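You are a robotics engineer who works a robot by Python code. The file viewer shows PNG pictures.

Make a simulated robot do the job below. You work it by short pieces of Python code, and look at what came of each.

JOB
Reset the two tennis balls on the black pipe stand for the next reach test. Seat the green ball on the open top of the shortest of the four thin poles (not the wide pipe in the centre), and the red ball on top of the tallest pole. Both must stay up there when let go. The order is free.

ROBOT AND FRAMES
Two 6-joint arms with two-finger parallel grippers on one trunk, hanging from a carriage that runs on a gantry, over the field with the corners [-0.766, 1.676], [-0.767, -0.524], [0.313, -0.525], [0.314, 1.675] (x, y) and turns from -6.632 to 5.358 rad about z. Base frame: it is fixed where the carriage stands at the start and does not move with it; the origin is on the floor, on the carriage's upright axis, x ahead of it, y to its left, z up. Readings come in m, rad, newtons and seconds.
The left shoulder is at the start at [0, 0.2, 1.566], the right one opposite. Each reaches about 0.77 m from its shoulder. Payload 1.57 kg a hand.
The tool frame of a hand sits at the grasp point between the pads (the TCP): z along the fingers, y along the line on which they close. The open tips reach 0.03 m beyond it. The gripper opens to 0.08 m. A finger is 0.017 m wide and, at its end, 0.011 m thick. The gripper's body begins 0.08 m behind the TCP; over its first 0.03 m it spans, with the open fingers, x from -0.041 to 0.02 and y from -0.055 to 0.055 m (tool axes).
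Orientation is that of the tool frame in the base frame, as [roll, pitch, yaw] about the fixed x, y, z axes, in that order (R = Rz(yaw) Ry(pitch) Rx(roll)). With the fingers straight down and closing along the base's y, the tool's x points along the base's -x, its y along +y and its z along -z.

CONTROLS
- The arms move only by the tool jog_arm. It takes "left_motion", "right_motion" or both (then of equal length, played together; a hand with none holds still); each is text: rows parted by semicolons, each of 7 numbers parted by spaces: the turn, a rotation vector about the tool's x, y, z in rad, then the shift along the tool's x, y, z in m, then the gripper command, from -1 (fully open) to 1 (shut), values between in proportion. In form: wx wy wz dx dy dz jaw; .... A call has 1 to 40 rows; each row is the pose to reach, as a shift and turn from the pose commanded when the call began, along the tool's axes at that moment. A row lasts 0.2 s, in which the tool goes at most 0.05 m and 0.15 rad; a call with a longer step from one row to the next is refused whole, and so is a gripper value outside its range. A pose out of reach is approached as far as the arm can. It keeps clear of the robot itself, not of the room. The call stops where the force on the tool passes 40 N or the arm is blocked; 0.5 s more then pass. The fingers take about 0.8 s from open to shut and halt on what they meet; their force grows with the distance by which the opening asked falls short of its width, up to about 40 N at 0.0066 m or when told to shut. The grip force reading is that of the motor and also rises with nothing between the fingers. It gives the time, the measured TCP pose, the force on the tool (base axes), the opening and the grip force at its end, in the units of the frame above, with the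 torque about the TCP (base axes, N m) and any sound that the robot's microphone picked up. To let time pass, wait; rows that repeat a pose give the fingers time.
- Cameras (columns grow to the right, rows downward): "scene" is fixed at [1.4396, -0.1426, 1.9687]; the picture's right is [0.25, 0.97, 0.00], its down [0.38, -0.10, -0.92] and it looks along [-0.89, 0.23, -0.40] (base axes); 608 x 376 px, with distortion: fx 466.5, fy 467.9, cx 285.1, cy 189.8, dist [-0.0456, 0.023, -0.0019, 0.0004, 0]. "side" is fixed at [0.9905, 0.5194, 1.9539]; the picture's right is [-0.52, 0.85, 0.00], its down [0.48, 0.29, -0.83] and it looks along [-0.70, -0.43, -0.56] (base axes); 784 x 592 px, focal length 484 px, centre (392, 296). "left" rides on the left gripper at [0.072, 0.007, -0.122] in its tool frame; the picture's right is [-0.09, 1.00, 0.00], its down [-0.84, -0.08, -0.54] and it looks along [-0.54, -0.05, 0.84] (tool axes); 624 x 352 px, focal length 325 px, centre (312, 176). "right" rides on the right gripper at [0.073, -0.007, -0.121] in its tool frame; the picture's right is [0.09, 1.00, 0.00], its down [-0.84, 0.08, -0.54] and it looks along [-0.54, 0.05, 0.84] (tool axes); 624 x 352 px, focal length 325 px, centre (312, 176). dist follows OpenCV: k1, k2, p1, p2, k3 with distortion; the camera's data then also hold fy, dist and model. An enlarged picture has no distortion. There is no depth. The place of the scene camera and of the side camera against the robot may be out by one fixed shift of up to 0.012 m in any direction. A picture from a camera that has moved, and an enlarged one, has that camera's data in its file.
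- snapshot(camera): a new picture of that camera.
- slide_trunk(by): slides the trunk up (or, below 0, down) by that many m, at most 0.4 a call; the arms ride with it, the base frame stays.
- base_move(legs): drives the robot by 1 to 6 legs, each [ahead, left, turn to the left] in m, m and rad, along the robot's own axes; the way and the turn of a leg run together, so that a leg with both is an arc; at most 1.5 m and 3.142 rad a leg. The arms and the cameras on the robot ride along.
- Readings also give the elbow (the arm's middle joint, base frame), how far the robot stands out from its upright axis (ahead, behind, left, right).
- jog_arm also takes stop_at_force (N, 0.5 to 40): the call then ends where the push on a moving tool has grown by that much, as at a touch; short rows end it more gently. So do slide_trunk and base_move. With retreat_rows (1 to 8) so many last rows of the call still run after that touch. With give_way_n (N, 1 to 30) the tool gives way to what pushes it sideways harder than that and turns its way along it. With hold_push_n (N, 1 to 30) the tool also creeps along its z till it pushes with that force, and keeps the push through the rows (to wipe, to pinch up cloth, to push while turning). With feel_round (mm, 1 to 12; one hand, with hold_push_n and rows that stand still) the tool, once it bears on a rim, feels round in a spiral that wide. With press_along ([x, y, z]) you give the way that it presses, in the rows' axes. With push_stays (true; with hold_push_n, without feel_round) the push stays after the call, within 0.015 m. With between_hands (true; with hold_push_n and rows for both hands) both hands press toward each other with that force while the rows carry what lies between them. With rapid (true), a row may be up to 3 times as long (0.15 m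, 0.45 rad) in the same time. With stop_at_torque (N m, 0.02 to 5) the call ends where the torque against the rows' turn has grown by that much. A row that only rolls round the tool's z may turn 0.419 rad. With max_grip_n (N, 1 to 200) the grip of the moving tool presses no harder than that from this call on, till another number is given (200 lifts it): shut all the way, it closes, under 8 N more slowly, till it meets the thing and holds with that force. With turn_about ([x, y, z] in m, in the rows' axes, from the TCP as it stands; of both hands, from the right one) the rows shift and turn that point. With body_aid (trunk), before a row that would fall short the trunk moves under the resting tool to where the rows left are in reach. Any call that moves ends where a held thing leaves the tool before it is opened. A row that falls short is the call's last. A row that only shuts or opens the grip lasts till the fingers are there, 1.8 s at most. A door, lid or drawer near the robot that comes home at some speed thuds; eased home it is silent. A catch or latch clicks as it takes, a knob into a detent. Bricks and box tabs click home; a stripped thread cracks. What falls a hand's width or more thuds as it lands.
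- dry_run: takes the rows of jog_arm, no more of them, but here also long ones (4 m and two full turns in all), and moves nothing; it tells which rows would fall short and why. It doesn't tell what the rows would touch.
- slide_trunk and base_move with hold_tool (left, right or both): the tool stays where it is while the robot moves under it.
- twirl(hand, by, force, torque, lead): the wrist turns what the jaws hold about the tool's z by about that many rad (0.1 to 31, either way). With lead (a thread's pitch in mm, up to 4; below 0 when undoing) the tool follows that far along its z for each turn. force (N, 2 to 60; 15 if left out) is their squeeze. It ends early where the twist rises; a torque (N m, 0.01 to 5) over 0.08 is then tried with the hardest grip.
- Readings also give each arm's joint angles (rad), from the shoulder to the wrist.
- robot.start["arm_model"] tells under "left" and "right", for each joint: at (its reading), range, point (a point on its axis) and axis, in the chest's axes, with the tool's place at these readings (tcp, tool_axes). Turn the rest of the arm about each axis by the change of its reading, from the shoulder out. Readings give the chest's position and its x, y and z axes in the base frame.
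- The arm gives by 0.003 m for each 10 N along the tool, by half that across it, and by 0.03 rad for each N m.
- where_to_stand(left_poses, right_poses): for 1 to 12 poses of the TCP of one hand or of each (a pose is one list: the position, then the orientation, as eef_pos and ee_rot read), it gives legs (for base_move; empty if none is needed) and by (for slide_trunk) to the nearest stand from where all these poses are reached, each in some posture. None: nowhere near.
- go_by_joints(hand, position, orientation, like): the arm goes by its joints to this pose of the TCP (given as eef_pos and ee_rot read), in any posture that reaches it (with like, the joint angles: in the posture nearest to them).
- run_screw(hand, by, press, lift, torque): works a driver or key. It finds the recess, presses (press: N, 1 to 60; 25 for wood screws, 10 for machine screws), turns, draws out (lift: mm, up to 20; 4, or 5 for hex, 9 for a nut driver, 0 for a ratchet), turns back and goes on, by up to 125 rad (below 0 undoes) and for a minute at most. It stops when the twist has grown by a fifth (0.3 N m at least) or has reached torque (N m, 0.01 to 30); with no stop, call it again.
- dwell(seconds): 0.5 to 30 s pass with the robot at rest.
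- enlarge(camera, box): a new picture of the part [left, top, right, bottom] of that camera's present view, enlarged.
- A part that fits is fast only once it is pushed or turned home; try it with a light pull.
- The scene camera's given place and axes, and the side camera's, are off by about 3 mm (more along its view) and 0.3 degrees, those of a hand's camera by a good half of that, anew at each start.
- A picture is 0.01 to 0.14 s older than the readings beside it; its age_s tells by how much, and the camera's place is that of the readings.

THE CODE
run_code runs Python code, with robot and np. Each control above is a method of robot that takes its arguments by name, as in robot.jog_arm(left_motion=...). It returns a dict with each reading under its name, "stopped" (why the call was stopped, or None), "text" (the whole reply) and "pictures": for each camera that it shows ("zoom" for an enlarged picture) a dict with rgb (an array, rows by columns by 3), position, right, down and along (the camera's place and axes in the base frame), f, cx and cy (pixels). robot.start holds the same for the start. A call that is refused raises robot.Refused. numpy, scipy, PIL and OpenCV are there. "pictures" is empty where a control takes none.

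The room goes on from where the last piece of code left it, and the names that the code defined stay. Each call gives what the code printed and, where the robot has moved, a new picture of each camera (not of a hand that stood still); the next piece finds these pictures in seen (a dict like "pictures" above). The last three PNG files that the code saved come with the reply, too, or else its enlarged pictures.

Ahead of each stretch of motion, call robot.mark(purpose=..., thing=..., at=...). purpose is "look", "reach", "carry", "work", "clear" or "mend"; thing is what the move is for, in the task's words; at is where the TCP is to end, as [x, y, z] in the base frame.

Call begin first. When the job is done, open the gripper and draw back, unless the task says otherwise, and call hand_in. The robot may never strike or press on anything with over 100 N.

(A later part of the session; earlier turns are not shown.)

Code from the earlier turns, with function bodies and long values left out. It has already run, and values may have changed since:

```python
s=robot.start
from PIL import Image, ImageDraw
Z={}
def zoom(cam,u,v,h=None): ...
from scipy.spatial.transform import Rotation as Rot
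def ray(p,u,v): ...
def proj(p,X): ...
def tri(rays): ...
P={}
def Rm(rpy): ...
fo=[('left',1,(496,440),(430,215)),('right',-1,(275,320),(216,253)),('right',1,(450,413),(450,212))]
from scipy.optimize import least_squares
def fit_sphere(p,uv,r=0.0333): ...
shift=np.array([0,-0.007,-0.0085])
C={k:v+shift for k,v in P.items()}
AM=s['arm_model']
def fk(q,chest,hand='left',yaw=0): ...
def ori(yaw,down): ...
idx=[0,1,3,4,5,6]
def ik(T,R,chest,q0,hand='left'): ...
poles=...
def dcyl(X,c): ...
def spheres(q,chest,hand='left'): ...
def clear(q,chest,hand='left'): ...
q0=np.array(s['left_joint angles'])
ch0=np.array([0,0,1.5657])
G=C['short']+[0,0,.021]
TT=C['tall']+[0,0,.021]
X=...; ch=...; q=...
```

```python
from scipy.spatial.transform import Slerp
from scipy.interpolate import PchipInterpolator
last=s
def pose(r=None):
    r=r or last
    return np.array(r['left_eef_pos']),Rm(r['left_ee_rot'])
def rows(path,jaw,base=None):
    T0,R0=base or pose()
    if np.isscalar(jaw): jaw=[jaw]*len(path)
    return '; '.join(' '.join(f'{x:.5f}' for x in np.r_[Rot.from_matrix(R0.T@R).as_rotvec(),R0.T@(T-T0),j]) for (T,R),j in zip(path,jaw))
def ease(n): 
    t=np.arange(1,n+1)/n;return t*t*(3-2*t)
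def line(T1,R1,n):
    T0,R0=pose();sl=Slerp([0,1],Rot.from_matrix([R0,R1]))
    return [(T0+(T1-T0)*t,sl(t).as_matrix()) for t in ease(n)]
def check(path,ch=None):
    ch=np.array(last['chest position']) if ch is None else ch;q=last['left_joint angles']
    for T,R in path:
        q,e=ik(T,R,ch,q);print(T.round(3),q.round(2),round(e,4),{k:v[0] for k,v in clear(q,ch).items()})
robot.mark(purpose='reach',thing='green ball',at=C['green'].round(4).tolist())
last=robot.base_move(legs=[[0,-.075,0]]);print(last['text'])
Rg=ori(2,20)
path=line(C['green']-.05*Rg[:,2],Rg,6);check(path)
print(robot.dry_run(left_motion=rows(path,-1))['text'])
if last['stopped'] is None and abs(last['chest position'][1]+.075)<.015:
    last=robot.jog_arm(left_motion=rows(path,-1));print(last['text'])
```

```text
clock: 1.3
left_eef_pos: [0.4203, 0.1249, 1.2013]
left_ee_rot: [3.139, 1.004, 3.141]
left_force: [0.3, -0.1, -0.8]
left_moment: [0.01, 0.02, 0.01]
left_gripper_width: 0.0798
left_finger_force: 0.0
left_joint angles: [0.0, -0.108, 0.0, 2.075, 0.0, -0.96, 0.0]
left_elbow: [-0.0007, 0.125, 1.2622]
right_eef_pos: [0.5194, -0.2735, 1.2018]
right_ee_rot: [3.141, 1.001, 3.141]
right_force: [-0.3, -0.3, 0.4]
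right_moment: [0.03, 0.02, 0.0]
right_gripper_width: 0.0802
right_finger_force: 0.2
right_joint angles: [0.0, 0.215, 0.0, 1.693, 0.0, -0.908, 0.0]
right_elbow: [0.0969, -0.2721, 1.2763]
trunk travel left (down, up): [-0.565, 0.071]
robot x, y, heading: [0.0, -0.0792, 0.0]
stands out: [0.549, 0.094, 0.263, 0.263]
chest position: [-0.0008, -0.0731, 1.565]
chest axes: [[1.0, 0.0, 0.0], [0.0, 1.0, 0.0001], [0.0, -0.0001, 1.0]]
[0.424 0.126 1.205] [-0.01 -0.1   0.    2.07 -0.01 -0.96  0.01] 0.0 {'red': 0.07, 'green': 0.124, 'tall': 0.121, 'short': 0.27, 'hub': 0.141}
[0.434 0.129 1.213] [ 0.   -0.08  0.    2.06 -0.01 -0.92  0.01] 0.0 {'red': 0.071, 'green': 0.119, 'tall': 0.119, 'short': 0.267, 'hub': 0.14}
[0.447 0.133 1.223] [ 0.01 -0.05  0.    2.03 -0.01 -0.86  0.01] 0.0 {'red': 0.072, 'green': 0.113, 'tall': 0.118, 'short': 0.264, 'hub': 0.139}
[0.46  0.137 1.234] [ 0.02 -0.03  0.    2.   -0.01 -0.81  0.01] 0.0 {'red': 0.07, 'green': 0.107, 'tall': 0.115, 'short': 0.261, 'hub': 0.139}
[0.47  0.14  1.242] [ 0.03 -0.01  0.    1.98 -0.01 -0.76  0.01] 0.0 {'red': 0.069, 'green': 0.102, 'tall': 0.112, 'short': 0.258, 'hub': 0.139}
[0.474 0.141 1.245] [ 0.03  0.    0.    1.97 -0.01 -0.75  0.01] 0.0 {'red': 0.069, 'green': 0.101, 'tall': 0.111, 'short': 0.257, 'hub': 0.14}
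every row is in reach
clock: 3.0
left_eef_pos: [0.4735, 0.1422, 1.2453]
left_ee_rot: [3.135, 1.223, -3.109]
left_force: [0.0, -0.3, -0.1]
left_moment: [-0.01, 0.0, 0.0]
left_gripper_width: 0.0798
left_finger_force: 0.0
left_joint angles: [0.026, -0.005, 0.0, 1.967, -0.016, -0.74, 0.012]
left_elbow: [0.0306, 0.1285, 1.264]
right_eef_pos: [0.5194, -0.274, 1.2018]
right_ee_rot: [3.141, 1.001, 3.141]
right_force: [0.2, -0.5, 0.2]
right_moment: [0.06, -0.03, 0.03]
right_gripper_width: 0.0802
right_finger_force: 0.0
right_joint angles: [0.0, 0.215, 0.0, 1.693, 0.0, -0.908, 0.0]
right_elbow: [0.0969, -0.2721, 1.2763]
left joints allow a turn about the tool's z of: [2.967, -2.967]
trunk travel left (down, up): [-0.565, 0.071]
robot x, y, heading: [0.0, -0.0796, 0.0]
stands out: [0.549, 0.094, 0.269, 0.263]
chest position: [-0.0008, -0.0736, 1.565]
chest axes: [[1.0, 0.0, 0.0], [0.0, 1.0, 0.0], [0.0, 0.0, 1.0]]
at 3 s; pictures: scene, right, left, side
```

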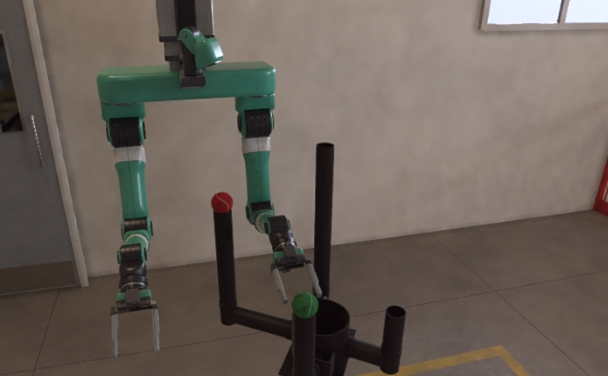

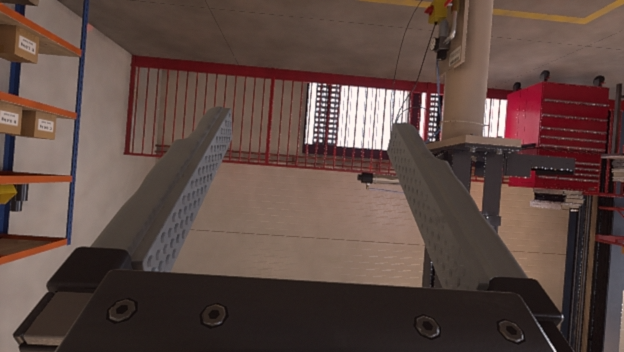

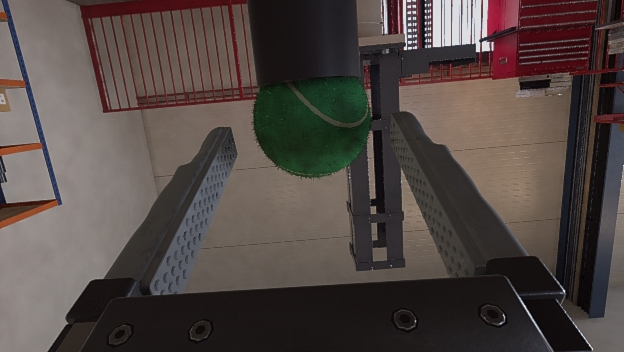

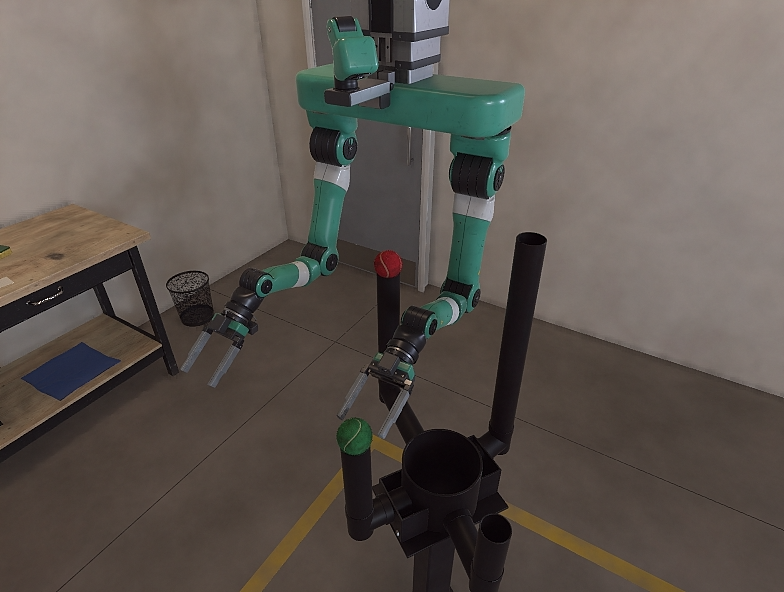

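```python
def overlay(p,balls,name,sh=np.zeros(3),rims=()):
    im=Image.fromarray((255*(p['rgb']/255.)**0.65).astype(np.uint8));d=ImageDraw.Draw(im)
    for X in balls:
        X=X-sh;a=X-p['position'];L=np.linalg.norm(a);a/=L;u=np.cross(a,[0,0,1]);u/=np.linalg.norm(u);v=np.cross(a,u);r=.0333
        for t in np.linspace(0,2*np.pi,36):
            q=proj(p,p['position']+a*np.sqrt(1-(r/L)**2)+(r/L)*(u*np.cos(t)+v*np.sin(t)));d.ellipse([q[0]-1,q[1]-1,q[0]+1,q[1]+1],fill='yellow')
    for X in rims:
        for t in np.linspace(0,2*np.pi,24):
            q=proj(p,X-sh+.0287*np.array([np.cos(t),np.sin(t),0]));d.ellipse([q[0]-1,q[1]-1,q[0]+1,q[1]+1],fill='cyan')
    im.save(name)
p=robot.enlarge(camera='left',box=[170,40,454,200])['pictures']['zoom']
overlay(p,[C['green']],'a.png')
T,R=pose();print(R.T@(C['green']-T))
```

```text
[-0.00015239 -0.00129616  0.05014678]
at 3 s; pictures: a.png
```

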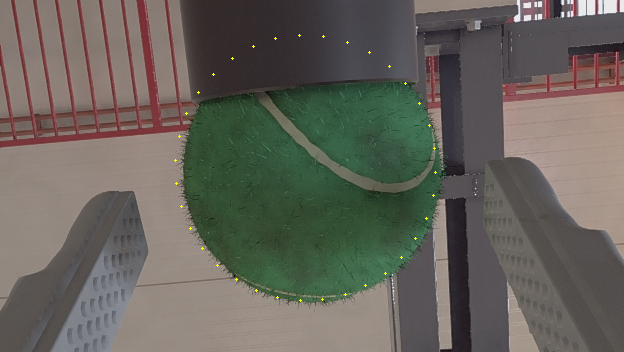

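```python
T,R=pose()
Tg=T+R@[0,.0003,.051]
robot.mark(purpose='reach',thing='green ball',at=Tg.round(4).tolist())
path=line(Tg,R,5);path.append(path[-1])
last=robot.jog_arm(left_motion=rows(path,[-1]*5+[1]),max_grip_n=15);print(last['text'])
```

```text
clock: 6.5
left_eef_pos: [0.5209, 0.1421, 1.2281]
left_ee_rot: [3.139, 1.219, -3.104]
left_force: [0.8, -0.5, 0.0]
left_moment: [-0.04, -0.02, -0.02]
left_gripper_width: 0.0653
left_finger_force: 12.4
left_joint angles: [0.031, 0.14, 0.0, 1.714, -0.01, -0.63, 0.01]
left_elbow: [0.075, 0.1298, 1.2704]
right_eef_pos: [0.5192, -0.274, 1.2007]
right_ee_rot: [3.141, 1.001, 3.141]
right_force: [-0.2, -0.1, 0.4]
right_moment: [-0.01, 0.01, 0.03]
right_gripper_width: 0.0802
right_finger_force: 0.1
right_joint angles: [0.0, 0.215, 0.0, 1.693, 0.0, -0.908, 0.0]
right_elbow: [0.0969, -0.2721, 1.2763]
left joints allow a turn about the tool's z of: [2.967, -2.967]
trunk travel left (down, up): [-0.565, 0.071]
robot x, y, heading: [0.0, -0.0796, 0.0]
stands out: [0.554, 0.094, 0.265, 0.263]
chest position: [-0.0006, -0.0743, 1.5662]
chest axes: [[1.0, 0.0, 0.0], [0.0, 1.0, -0.0001], [0.0, 0.0001, 1.0]]
at 7 s; pictures: scene, left, side
```

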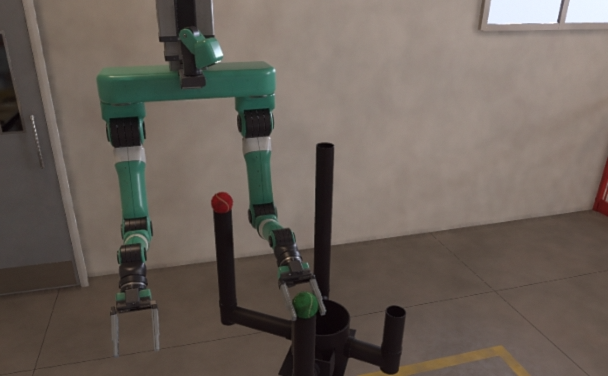

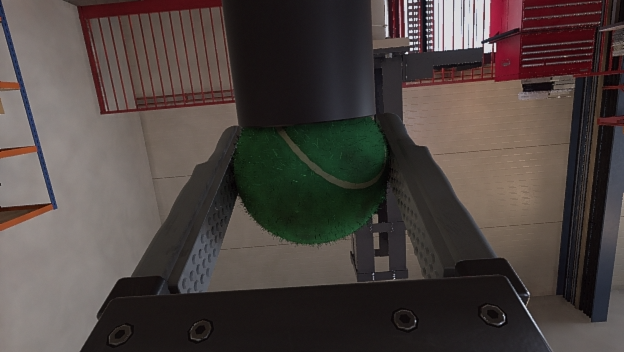

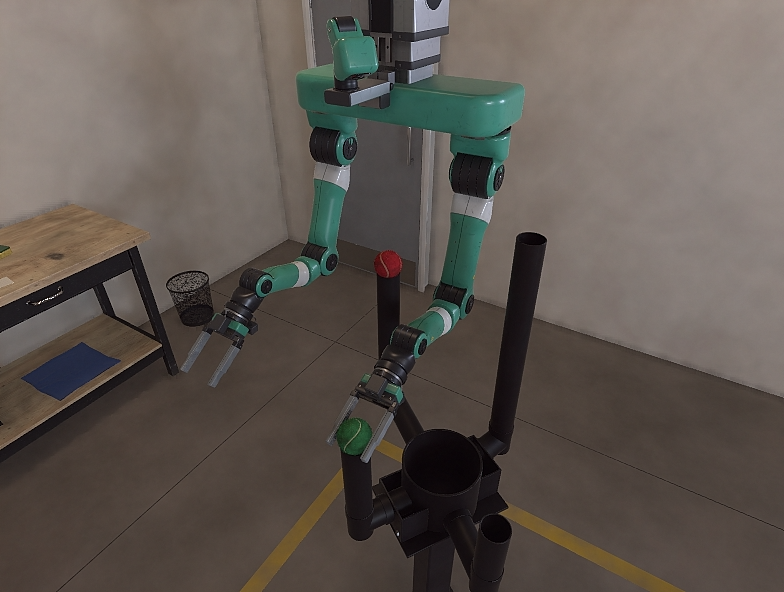

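```python
def spline(keys,n):
    K=np.array(keys,float);f=PchipInterpolator(K[:,0],K[:,1:])
    return [(v[:3],ori(v[3],v[4])) for v in f(np.linspace(0,K[-1,0],n+1)[1:])]
T,R=pose()
keys=[[0,*T,2,20],[1,*(T+[0,0,.008]),2,20],[3,*(T+[0,0,.032]),2,20],[5,.523,.17,1.272,6,20],[10,.52,.31,1.262,29,21],[14,.497,.405,1.225,47,22],[16,G[0],G[1],G[2]+.042,50,22],[18,G[0],G[1],G[2]+.025,50,22]]
path=spline(keys,18);check(path)
print(robot.dry_run(left_motion=rows(path,1))['text'])
p=zoom('side',354,436);overlay(p,[C['green']],'a.png',shift)
```

```text
[0.521 0.142 1.236] [ 0.03  0.14  0.    1.74 -0.01 -0.67  0.01] 0.0 {'red': 0.064, 'green': 0.06, 'tall': 0.106, 'short': 0.239, 'hub': 0.129}
[0.521 0.142 1.248] [ 0.03  0.15  0.    1.79 -0.01 -0.72  0.01] 0.0 {'red': 0.064, 'green': 0.07, 'tall': 0.106, 'short': 0.246, 'hub': 0.141}
[0.521 0.142 1.26 ] [ 0.03  0.16  0.    1.82 -0.01 -0.76  0.01] 0.0 {'red': 0.064, 'green': 0.079, 'tall': 0.106, 'short': 0.252, 'hub': 0.152}
[0.522 0.152 1.268] [ 0.04  0.17  0.    1.84 -0.02 -0.8   0.02] 0.0 {'red': 0.066, 'green': 0.085, 'tall': 0.103, 'short': 0.252, 'hub': 0.159}
[0.523 0.17  1.272] [ 0.07  0.19  0.    1.84 -0.04 -0.81  0.04] 0.0 {'red': 0.07, 'green': 0.087, 'tall': 0.099, 'short': 0.244, 'hub': 0.162}
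[0.523 0.192 1.271] [ 0.1   0.19  0.    1.83 -0.08 -0.81  0.08] 0.0 {'red': 0.074, 'green': 0.085, 'tall': 0.094, 'short': 0.232, 'hub': 0.162}
[0.522 0.22  1.27 ] [ 0.14  0.21  0.    1.81 -0.13 -0.81  0.13] 0.0 {'red': 0.079, 'green': 0.085, 'tall': 0.087, 'short': 0.218, 'hub': 0.161}
[0.522 0.251 1.268] [ 0.18  0.23  0.    1.78 -0.2  -0.8   0.2 ] 0.0 {'red': 0.081, 'green': 0.086, 'tall': 0.08, 'short': 0.202, 'hub': 0.159}
[0.521 0.282 1.265] [ 0.21  0.25  0.    1.73 -0.27 -0.8   0.27] 0.0 {'red': 0.084, 'green': 0.091, 'tall': 0.073, 'short': 0.188, 'hub': 0.157}
[0.52  0.31  1.262] [ 0.24  0.28  0.    1.68 -0.35 -0.8   0.35] 0.0 {'red': 0.087, 'green': 0.098, 'tall': 0.067, 'short': 0.175, 'hub': 0.155}
[0.516 0.337 1.257] [ 0.27  0.31  0.    1.62 -0.43 -0.79  0.43] 0.0 {'red': 0.091, 'green': 0.107, 'tall': 0.062, 'short': 0.162, 'hub': 0.15}
[0.509 0.365 1.248] [ 0.3   0.33  0.    1.55 -0.52 -0.78  0.53] 0.0 {'red': 0.094, 'green': 0.118, 'tall': 0.056, 'short': 0.149, 'hub': 0.142}
[0.502 0.389 1.237] [ 0.33  0.35  0.    1.47 -0.6  -0.77  0.63] 0.0 {'red': 0.097, 'green': 0.129, 'tall': 0.05, 'short': 0.134, 'hub': 0.132}
[0.497 0.405 1.225] [ 0.34  0.37  0.    1.4  -0.68 -0.75  0.72] 0.0 {'red': 0.098, 'green': 0.136, 'tall': 0.046, 'short': 0.12, 'hub': 0.121}
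[0.494 0.415 1.209] [ 0.35  0.38  0.    1.31 -0.76 -0.71  0.83] 0.0 {'red': 0.099, 'green': 0.139, 'tall': 0.044, 'short': 0.105, 'hub': 0.105}
[0.492 0.42  1.194] [ 0.36  0.39  0.    1.23 -0.83 -0.67  0.92] 0.0 {'red': 0.1, 'green': 0.136, 'tall': 0.043, 'short': 0.09, 'hub': 0.089}
[0.492 0.42  1.184] [ 0.36  0.4   0.    1.18 -0.88 -0.64  0.98] 0.0 {'red': 0.1, 'green': 0.133, 'tall': 0.043, 'short': 0.081, 'hub': 0.079}
[0.492 0.42  1.177] [ 0.36  0.4   0.    1.14 -0.91 -0.61  1.02] 0.0 {'red': 0.1, 'green': 0.131, 'tall': 0.043, 'short': 0.075, 'hub': 0.072}
every row is in reach
at 7 s; pictures: scene, side, a.png
```

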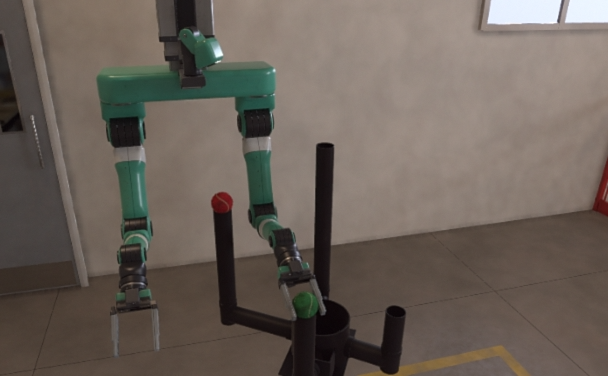

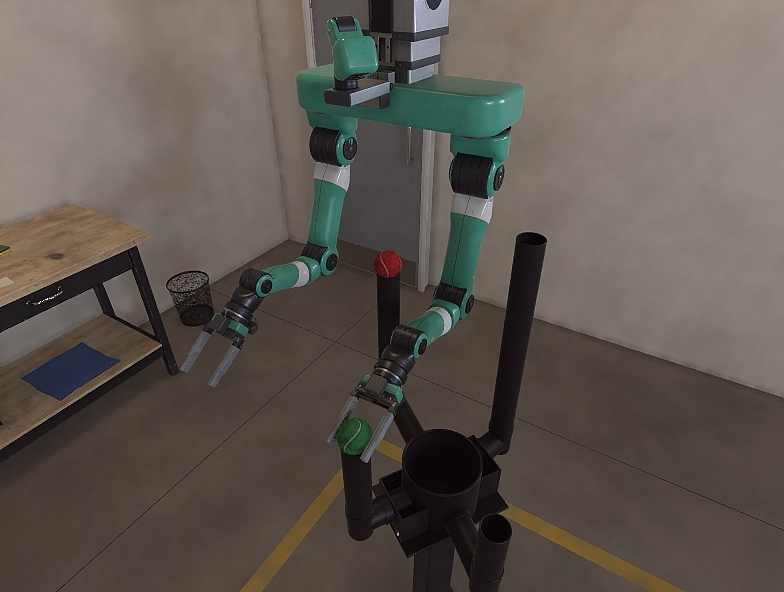

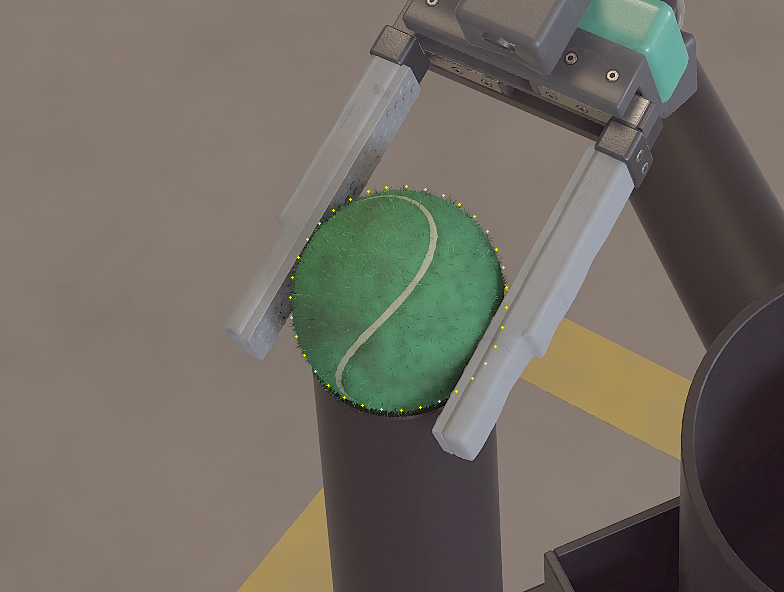

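```python
robot.mark(purpose='carry',thing='green ball',at=G.round(4).tolist())
last=robot.jog_arm(left_motion=rows(path,1));print(last['text'])
T,R=pose()
for cam in('side','scene'):
    u,v=proj(s['pictures'][cam],G-shift);p=zoom(cam,u,v);overlay(p,[T],f'a_{cam}.png',shift,[C['short']])
p=robot.enlarge(camera='left',box=[100,20,525,260])['pictures']['zoom'];overlay(p,[T],'a_left.png',rims=[C['short']])
```

```text
clock: 11.5
left_eef_pos: [0.4937, 0.4222, 1.1756]
left_ee_rot: [-3.125, 1.192, -2.26]
left_force: [0.3, 0.4, -0.8]
left_moment: [-0.01, 0.07, 0.0]
left_gripper_width: 0.0653
left_finger_force: 12.4
left_joint angles: [0.367, 0.407, 0.0, 1.127, -0.915, -0.593, 1.028]
left_elbow: [0.1406, 0.1804, 1.302]
right_eef_pos: [0.5191, -0.2738, 1.2007]
right_ee_rot: [3.141, 1.001, 3.141]
right_force: [0.3, 0.5, -0.6]
right_moment: [-0.01, -0.02, 0.02]
right_gripper_width: 0.0802
right_finger_force: 0.1
right_joint angles: [0.0, 0.215, 0.0, 1.693, 0.0, -0.908, 0.0]
right_elbow: [0.0969, -0.2721, 1.2763]
left joints allow a turn about the tool's z of: [4.014, -1.92]
trunk travel left (down, up): [-0.565, 0.071]
robot x, y, heading: [0.0, -0.0796, 0.0]
stands out: [0.549, 0.094, 0.548, 0.263]
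chest position: [-0.0006, -0.0742, 1.5662]
chest axes: [[1.0, 0.0, 0.0], [0.0, 1.0, 0.0], [0.0, 0.0, 1.0]]
at 12 s; pictures: scene, left, side, a_side.png, a_scene.png, a_left.png
```

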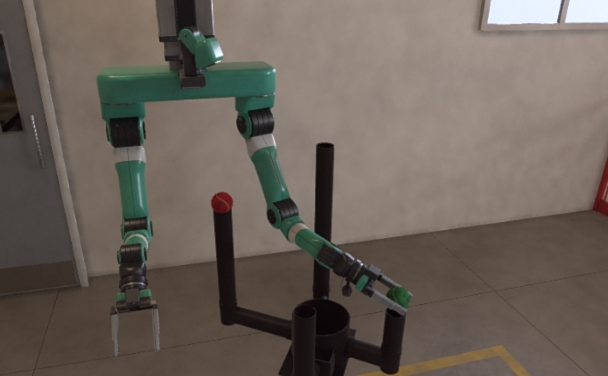

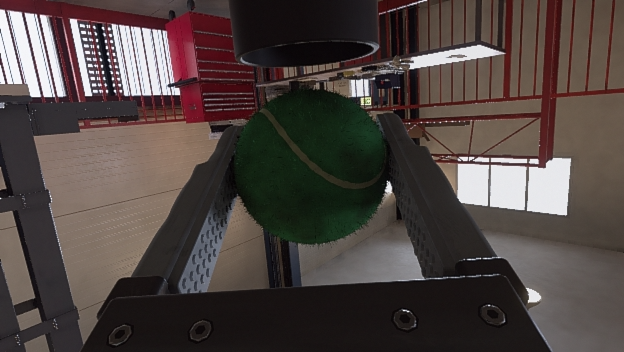

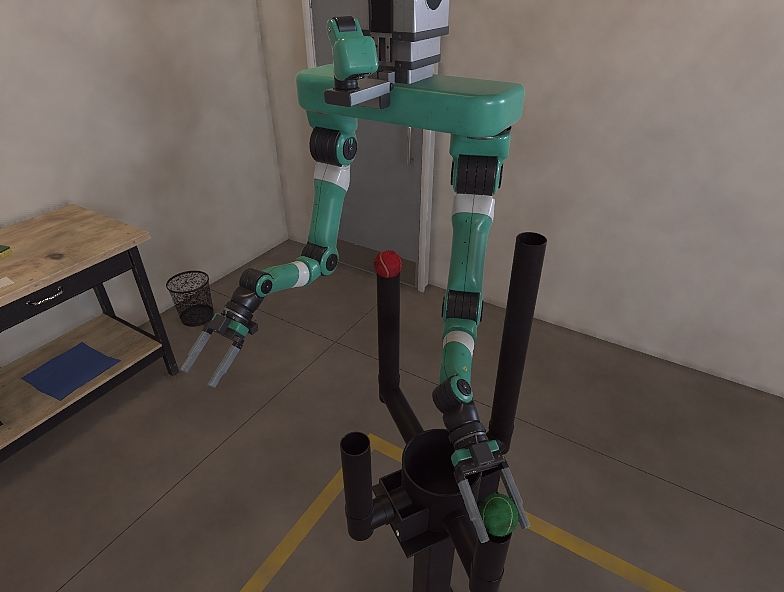

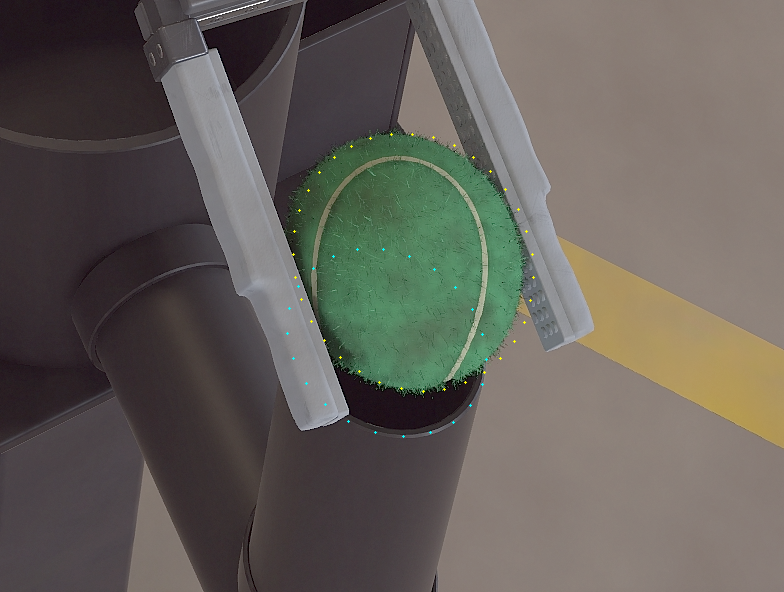

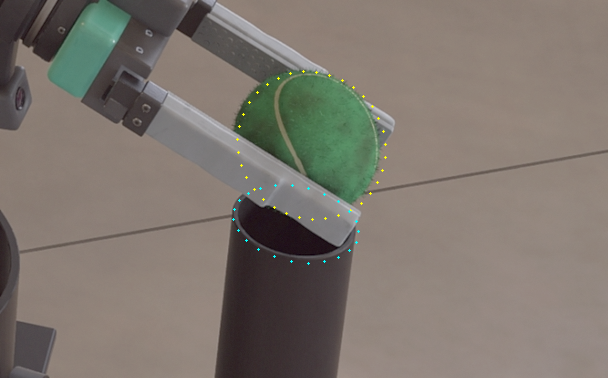

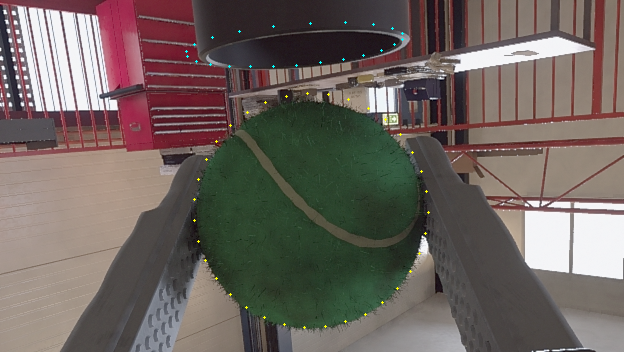

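```python
T,R=pose()
path=[(T+np.array([-.002*k,-.0012*k,-dz]),R) for k,dz in[(.5,.005),(1,.010),(1,.015),(1,.019),(1,.0215),(1,.0235),(1,.025),(1,.0265),(1,.028)]]
robot.mark(purpose='carry',thing='green ball',at=G.round(4).tolist())
last=robot.jog_arm(left_motion=rows(path,1),stop_at_force=2.5);print(last['text'])
T,R=pose()
u,v=proj(s['pictures']['scene'],G-shift);p=zoom('scene',u,v);overlay(p,[G],'a_scene.png',shift,[C['short']])
```

```text
clock: 13.8
left_eef_pos: [0.492, 0.4219, 1.1524]
left_ee_rot: [-3.127, 1.191, -2.263]
left_force: [0.4, 1.8, -0.1]
left_moment: [0.0, 0.01, 0.02]
left_gripper_width: 0.0653
left_finger_force: 12.0
left_joint angles: [0.367, 0.424, 0.0, 0.997, -1.07, -0.532, 1.21]
left_elbow: [0.1458, 0.1785, 1.3013]
right_eef_pos: [0.5191, -0.2738, 1.2006]
right_ee_rot: [3.141, 1.001, 3.141]
right_force: [-0.1, -0.7, -1.3]
right_moment: [0.0, -0.01, 0.0]
right_gripper_width: 0.0802
right_finger_force: 0.0
right_joint angles: [0.0, 0.215, 0.0, 1.693, 0.0, -0.908, 0.0]
right_elbow: [0.0969, -0.2721, 1.2763]
left joints allow a turn about the tool's z of: [4.189, -1.745]
trunk travel left (down, up): [-0.565, 0.071]
robot x, y, heading: [0.0, -0.0796, 0.0]
stands out: [0.549, 0.094, 0.547, 0.263]
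chest position: [-0.0006, -0.0741, 1.5661]
chest axes: [[1.0, -0.0001, 0.0], [0.0001, 1.0, 0.0001], [0.0, -0.0001, 1.0]]
stopped in row 9 (left hand): the force on the tool changed by as much as was asked; the commanded pose now lies on the row's line, as far along as the tool got
at 14 s; pictures: scene, left, side, a_scene.png
```

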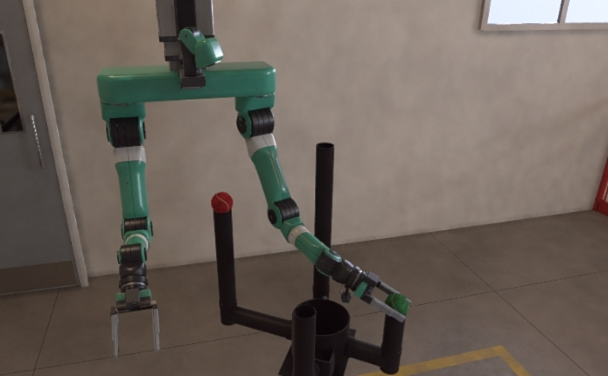

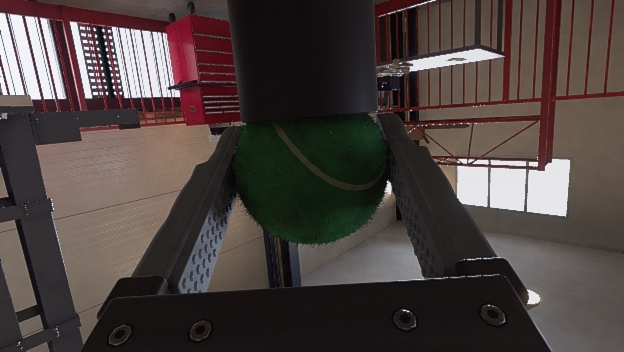

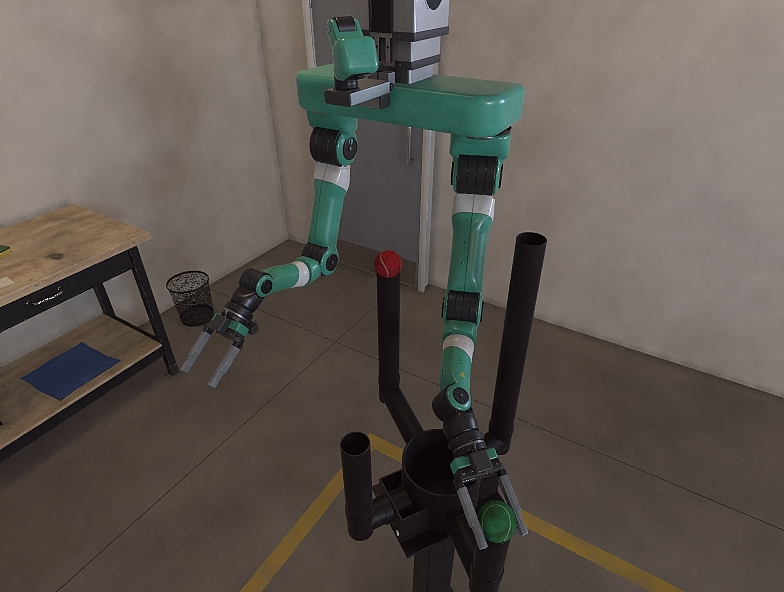

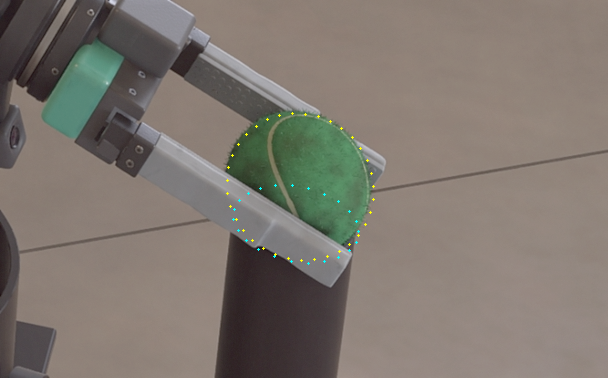

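```python
for uv in[(290,238),(430,285),(784,398)]:
    o,d=ray(s['pictures']['side'],*uv);print('wall foot',(o-d*o[2]/d[2]).round(2))
T,R=pose();h=np.array([np.cos(np.radians(50.3)),np.sin(np.radians(50.3)),0]);up=np.array([0,0,1.])
keys=[[0,*T,50.3,22],[1,*(T-.005*h+.007*up),50.3,22],[4,*(T-.032*h+.06*up),50,21],[6,.475,.375,1.255,46,19],[11,.535,.225,1.34,18,13],[14,.558,.14,1.376,2,10.3],[15,.56,.13,1.38,0,10]]
path=spline(keys,15);check(path)
path=[(T,R)]+path
print(robot.dry_run(left_motion=rows(path,-1))['text'])
```

```text
wall foot [-1.75 -2.21  0.  ]
wall foot [-1.72 -0.82 -0.  ]
wall foot [-1.73  1.37  0.  ]
[0.489 0.418 1.159] [ 0.36  0.4   0.    1.07 -1.01 -0.58  1.14] 0.0 {'red': 0.1, 'green': 0.128, 'tall': 0.044, 'short': 0.064, 'hub': 0.055}
[0.483 0.412 1.173] [ 0.35  0.36  0.    1.2  -0.92 -0.63  1.03] 0.0 {'red': 0.099, 'green': 0.131, 'tall': 0.045, 'short': 0.079, 'hub': 0.068}
[0.475 0.405 1.192] [ 0.34  0.31  0.    1.34 -0.84 -0.7   0.92] 0.0 {'red': 0.098, 'green': 0.131, 'tall': 0.048, 'short': 0.1, 'hub': 0.086}
[0.472 0.397 1.212] [ 0.32  0.29  0.    1.46 -0.79 -0.77  0.84] 0.0 {'red': 0.096, 'green': 0.13, 'tall': 0.052, 'short': 0.121, 'hub': 0.105}
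[0.473 0.388 1.234] [ 0.3   0.27  0.    1.56 -0.74 -0.81  0.76] 0.0 {'red': 0.094, 'green': 0.131, 'tall': 0.055, 'short': 0.142, 'hub': 0.124}
[0.475 0.375 1.255] [ 0.29  0.26  0.    1.65 -0.68 -0.84  0.67] 0.0 {'red': 0.092, 'green': 0.132, 'tall': 0.059, 'short': 0.162, 'hub': 0.143}
[0.482 0.354 1.274] [ 0.26  0.24  0.    1.74 -0.62 -0.86  0.59] 0.0 {'red': 0.089, 'green': 0.13, 'tall': 0.065, 'short': 0.179, 'hub': 0.158}
[0.494 0.325 1.292] [ 0.22  0.24  0.    1.8  -0.55 -0.86  0.51] 0.0 {'red': 0.085, 'green': 0.122, 'tall': 0.072, 'short': 0.198, 'hub': 0.173}
[0.509 0.291 1.309] [ 0.17  0.25  0.    1.85 -0.46 -0.86  0.41] 0.0 {'red': 0.08, 'green': 0.113, 'tall': 0.081, 'short': 0.217, 'hub': 0.187}
[0.523 0.257 1.325] [ 0.13  0.26  0.    1.87 -0.37 -0.86  0.32] 0.0 {'red': 0.075, 'green': 0.107, 'tall': 0.088, 'short': 0.235, 'hub': 0.2}
[0.535 0.225 1.34 ] [ 0.1   0.28  0.    1.89 -0.28 -0.86  0.24] 0.0 {'red': 0.071, 'green': 0.105, 'tall': 0.094, 'short': 0.253, 'hub': 0.212}
[0.544 0.193 1.354] [ 0.07  0.3   0.    1.91 -0.19 -0.86  0.15] 0.0 {'red': 0.066, 'green': 0.106, 'tall': 0.1, 'short': 0.27, 'hub': 0.223}
[0.553 0.162 1.367] [ 0.04  0.33  0.    1.91 -0.09 -0.86  0.07] 0.0 {'red': 0.062, 'green': 0.109, 'tall': 0.103, 'short': 0.287, 'hub': 0.234}
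[0.558 0.14  1.376] [ 0.02  0.35  0.    1.91 -0.02 -0.87  0.01] 0.0 {'red': 0.059, 'green': 0.111, 'tall': 0.104, 'short': 0.299, 'hub': 0.237}
[0.56 0.13 1.38] [ 0.01  0.36  0.    1.91  0.02 -0.87 -0.01] 0.0 {'red': 0.057, 'green': 0.113, 'tall': 0.105, 'short': 0.304, 'hub': 0.238}
every row is in reach
at 14 s; pictures: scene, side
```

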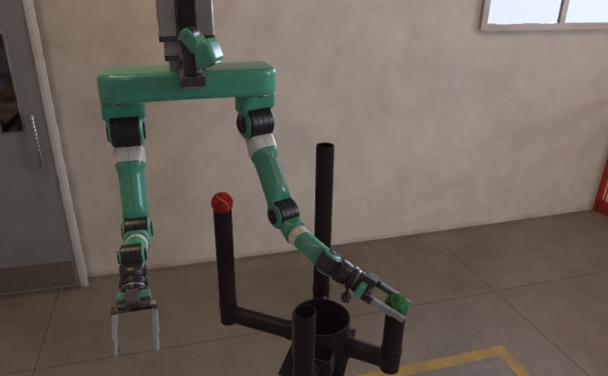

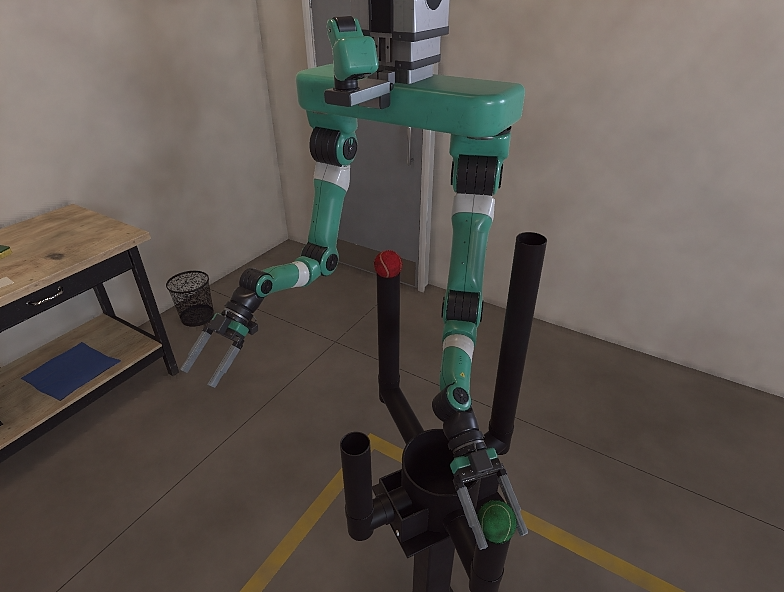

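```python
robot.mark(purpose='clear',thing='green ball',at=[.56,.13,1.38])
last=robot.jog_arm(left_motion='0 0 0 0 0 0 -1');print(last['left_gripper_width'],last['left_force'],last['stopped'])
if last['left_gripper_width']>.078:
    last=robot.jog_arm(left_motion=rows(path[1:],-1,base=(T,R)));print(last['text'])
```

```text
0.08 [0.6, -0.7, 0.5] None
clock: 18.3
left_eef_pos: [0.561, 0.1298, 1.3783]
left_ee_rot: [3.114, 1.393, 3.119]
left_force: [0.0, 0.3, -0.9]
left_moment: [0.01, 0.02, 0.02]
left_gripper_width: 0.08
left_finger_force: 0.0
left_joint angles: [0.009, 0.361, 0.0, 1.904, 0.009, -0.873, -0.01]
left_elbow: [0.1387, 0.1292, 1.2929]
right_eef_pos: [0.5191, -0.2739, 1.2007]
right_ee_rot: [3.141, 1.001, 3.141]
right_force: [0.8, -0.6, -0.5]
right_moment: [0.02, -0.02, 0.05]
right_gripper_width: 0.0802
right_finger_force: 0.0
right_joint angles: [0.0, 0.215, 0.0, 1.693, 0.0, -0.908, 0.0]
right_elbow: [0.0969, -0.2721, 1.2763]
left joints allow a turn about the tool's z of: [2.967, -2.967]
trunk travel left (down, up): [-0.565, 0.071]
robot x, y, heading: [0.0, -0.0796, 0.0]
stands out: [0.593, 0.094, 0.263, 0.263]
chest position: [-0.0006, -0.0742, 1.5662]
chest axes: [[1.0, 0.0, 0.0], [0.0, 1.0, 0.0], [0.0, 0.0, 1.0]]
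at 18 s; pictures: scene, left, side
```

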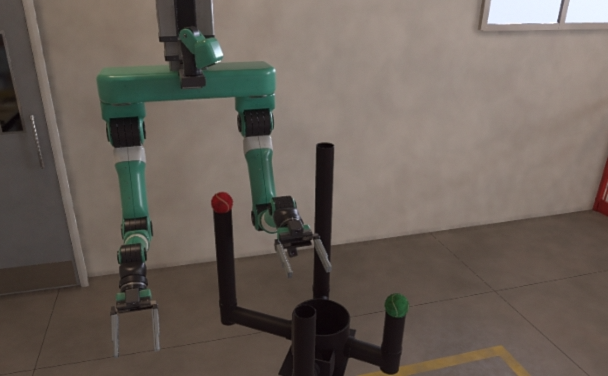

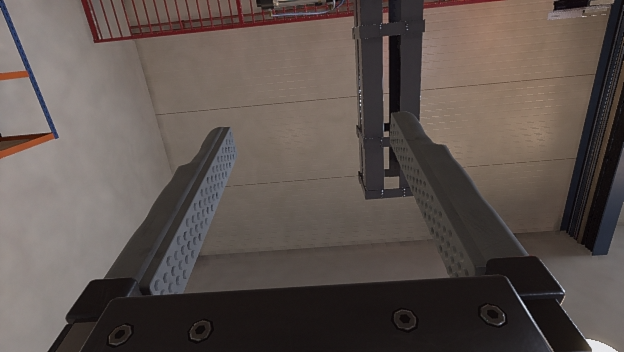

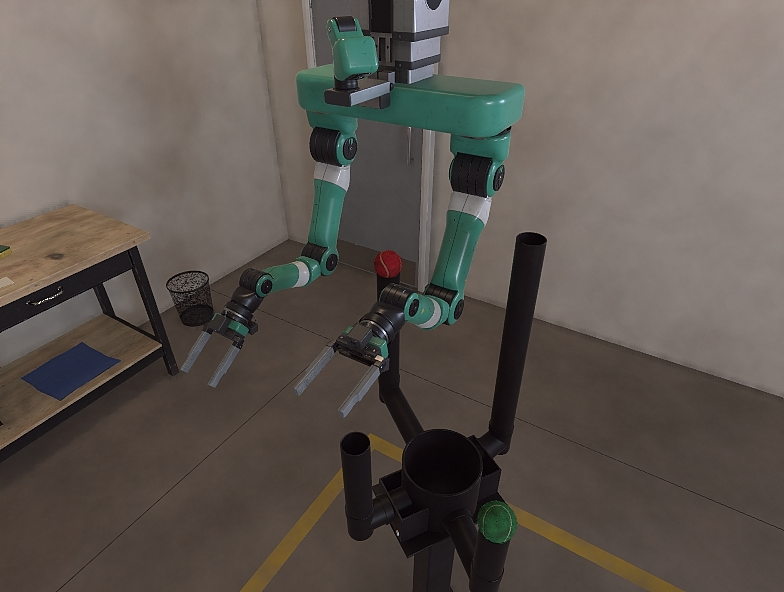

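```python
robot.mark(purpose='reach',thing='red ball',at=C['red'].round(4).tolist())
last=robot.base_move(legs=[[-.51,.02,0]]);print(last['text'])
T,R=pose();Rr=ori(-13,10);pre=C['red']-.058*Rr[:,2]
keys=[[0,*T,0,10],[1,*(T+[0,-.012,0]),-1,10],[4,.057,.04,1.380,-10.5,10],[6,*(C['red']-.08*Rr[:,2]),-13,10],[8,*pre,-13,10]]
path=spline(keys,8);check(path)
for Tt,Rt in path: print([round(float(np.linalg.norm(Tt+Rt@[0,y,.03]-C['red'])-.0333),3) for y in(-.051,-.04,.04)])
print(robot.dry_run(left_motion=rows(path,-1))['text'])
```

```text
clock: 21.4
left_eef_pos: [0.0526, 0.1467, 1.3796]
left_ee_rot: [3.119, 1.392, 3.115]
left_force: [0.5, 0.1, -0.1]
left_moment: [0.0, 0.05, 0.0]
left_gripper_width: 0.08
left_finger_force: 0.0
left_joint angles: [0.009, 0.361, 0.0, 1.902, 0.009, -0.873, -0.01]
left_elbow: [-0.3739, 0.1471, 1.2936]
right_eef_pos: [0.0073, -0.2556, 1.2016]
right_ee_rot: [3.141, 0.999, 3.135]
right_force: [0.2, -0.7, -0.3]
right_moment: [-0.02, -0.02, -0.01]
right_gripper_width: 0.0802
right_finger_force: 0.1
right_joint angles: [0.0, 0.215, 0.0, 1.693, 0.0, -0.908, 0.0]
right_elbow: [-0.4175, -0.2534, 1.2767]
trunk travel left (down, up): [-0.565, 0.071]
robot x, y, heading: [-0.5117, -0.0511, -0.007]
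stands out: [0.593, 0.094, 0.263, 0.263]
chest position: [-0.5115, -0.0518, 1.5654]
chest axes: [[1.0, -0.007, 0.0001], [0.007, 1.0, 0.0001], [-0.0001, -0.0001, 1.0]]
[0.053 0.135 1.38 ] [-0.03  0.37  0.    1.89 -0.01 -0.86  0.01] 0.0 {'red': 0.164, 'green': 0.537, 'tall': 0.184, 'short': 0.593, 'hub': 0.439}
[0.053 0.108 1.38 ] [-0.07  0.37  0.    1.88 -0.01 -0.86  0.01] 0.0 {'red': 0.154, 'green': 0.534, 'tall': 0.196, 'short': 0.6, 'hub': 0.443}
[0.055 0.071 1.38 ] [-0.14  0.39  0.    1.86 -0.01 -0.85  0.01] 0.0 {'red': 0.143, 'green': 0.531, 'tall': 0.214, 'short': 0.61, 'hub': 0.449}
[0.057 0.04  1.38 ] [-0.19  0.41  0.    1.82 -0.01 -0.84  0.01] 0.0 {'red': 0.135, 'green': 0.529, 'tall': 0.23, 'short': 0.619, 'hub': 0.453}
[0.065 0.018 1.38 ] [-0.23  0.44  0.    1.76 -0.02 -0.81  0.01] 0.0 {'red': 0.124, 'green': 0.522, 'tall': 0.238, 'short': 0.621, 'hub': 0.452}
[0.077 0.006 1.379] [-0.24  0.48  0.    1.68 -0.02 -0.77  0.02] 0.0 {'red': 0.109, 'green': 0.512, 'tall': 0.241, 'short': 0.617, 'hub': 0.446}
[0.087 0.002 1.377] [-0.24  0.52  0.    1.62 -0.03 -0.74  0.02] 0.0 {'red': 0.098, 'green': 0.502, 'tall': 0.238, 'short': 0.611, 'hub': 0.439}
[9.800e-02 1.000e-03 1.375e+00] [-0.24  0.55  0.    1.56 -0.02 -0.71  0.02] 0.0 {'red': 0.087, 'green': 0.492, 'tall': 0.234, 'short': 0.603, 'hub': 0.43}
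[0.087, 0.095, 0.166]
[0.067, 0.074, 0.139]
[0.049, 0.052, 0.102]
[0.044, 0.043, 0.072]
[0.042, 0.037, 0.049]
[0.038, 0.031, 0.031]
[0.032, 0.023, 0.022]
[0.025, 0.016, 0.016]
every row is in reach
at 21 s; pictures: scene, right, left, side
```

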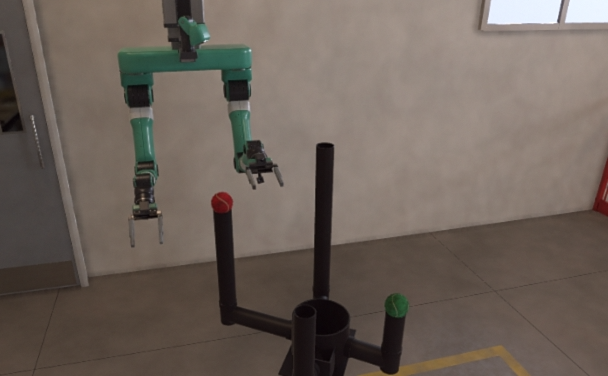

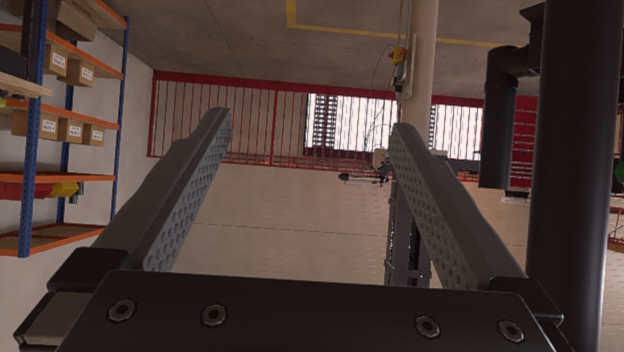

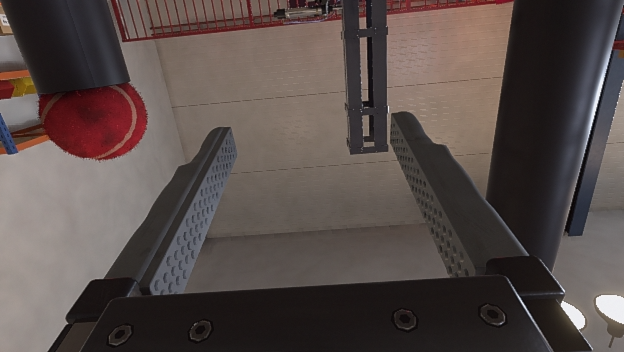

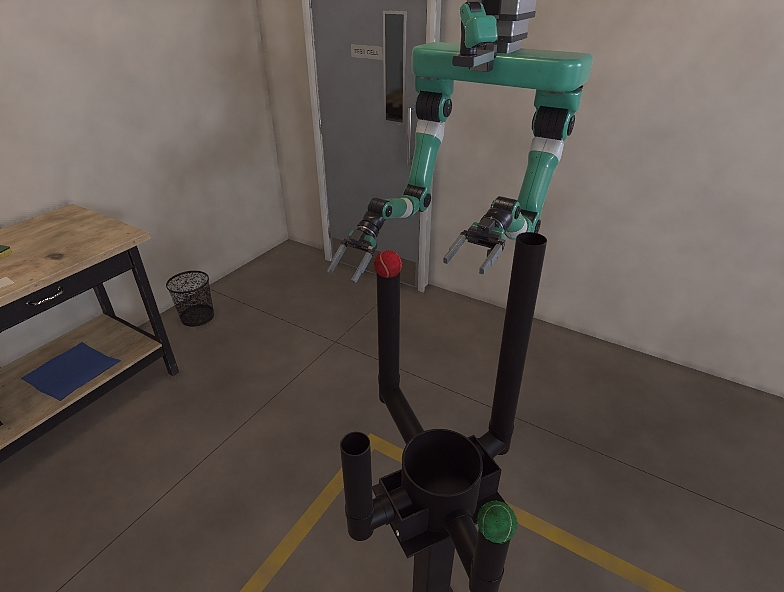

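```python
print(proj(seen['left'],C['red']))
robot.mark(purpose='reach',thing='red ball',at=C['red'].round(4).tolist())
last=robot.jog_arm(left_motion=rows(path,-1));print(last['text'])
p=robot.enlarge(camera='left',box=[170,40,454,200])['pictures']['zoom']
overlay(p,[C['red']],'a.png')
T,R=pose();print(R.T@(C['red']-T))
```

```text
[ 96.5134705  113.56992798]
clock: 24.1
left_eef_pos: [0.0967, 0.0002, 1.3745]
left_ee_rot: [3.119, 1.399, 2.894]
left_force: [0.7, -0.8, -0.1]
left_moment: [0.0, -0.01, 0.0]
left_gripper_width: 0.08
left_finger_force: 0.0
left_joint angles: [-0.236, 0.538, 0.0, 1.562, -0.028, -0.702, 0.021]
left_elbow: [-0.3319, 0.1006, 1.3223]
right_eef_pos: [0.0069, -0.2557, 1.2015]
right_ee_rot: [3.141, 0.999, 3.135]
right_force: [0.3, -0.1, 0.3]
right_moment: [-0.02, 0.01, 0.02]
right_gripper_width: 0.0802
right_finger_force: 0.0
right_joint angles: [0.0, 0.215, 0.0, 1.693, 0.0, -0.908, 0.0]
right_elbow: [-0.4175, -0.2534, 1.2767]
left joints allow a turn about the tool's z of: [2.967, -2.967]
trunk travel left (down, up): [-0.565, 0.071]
robot x, y, heading: [-0.512, -0.0511, -0.007]
stands out: [0.65, 0.094, 0.276, 0.263]
chest position: [-0.5119, -0.0518, 1.5654]
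chest axes: [[1.0, -0.007, 0.0], [0.007, 1.0, 0.0], [0.0, 0.0, 1.0]]
[-0.00042851  0.00077659  0.05900883]
at 24 s; pictures: scene, left, side, a.png
```

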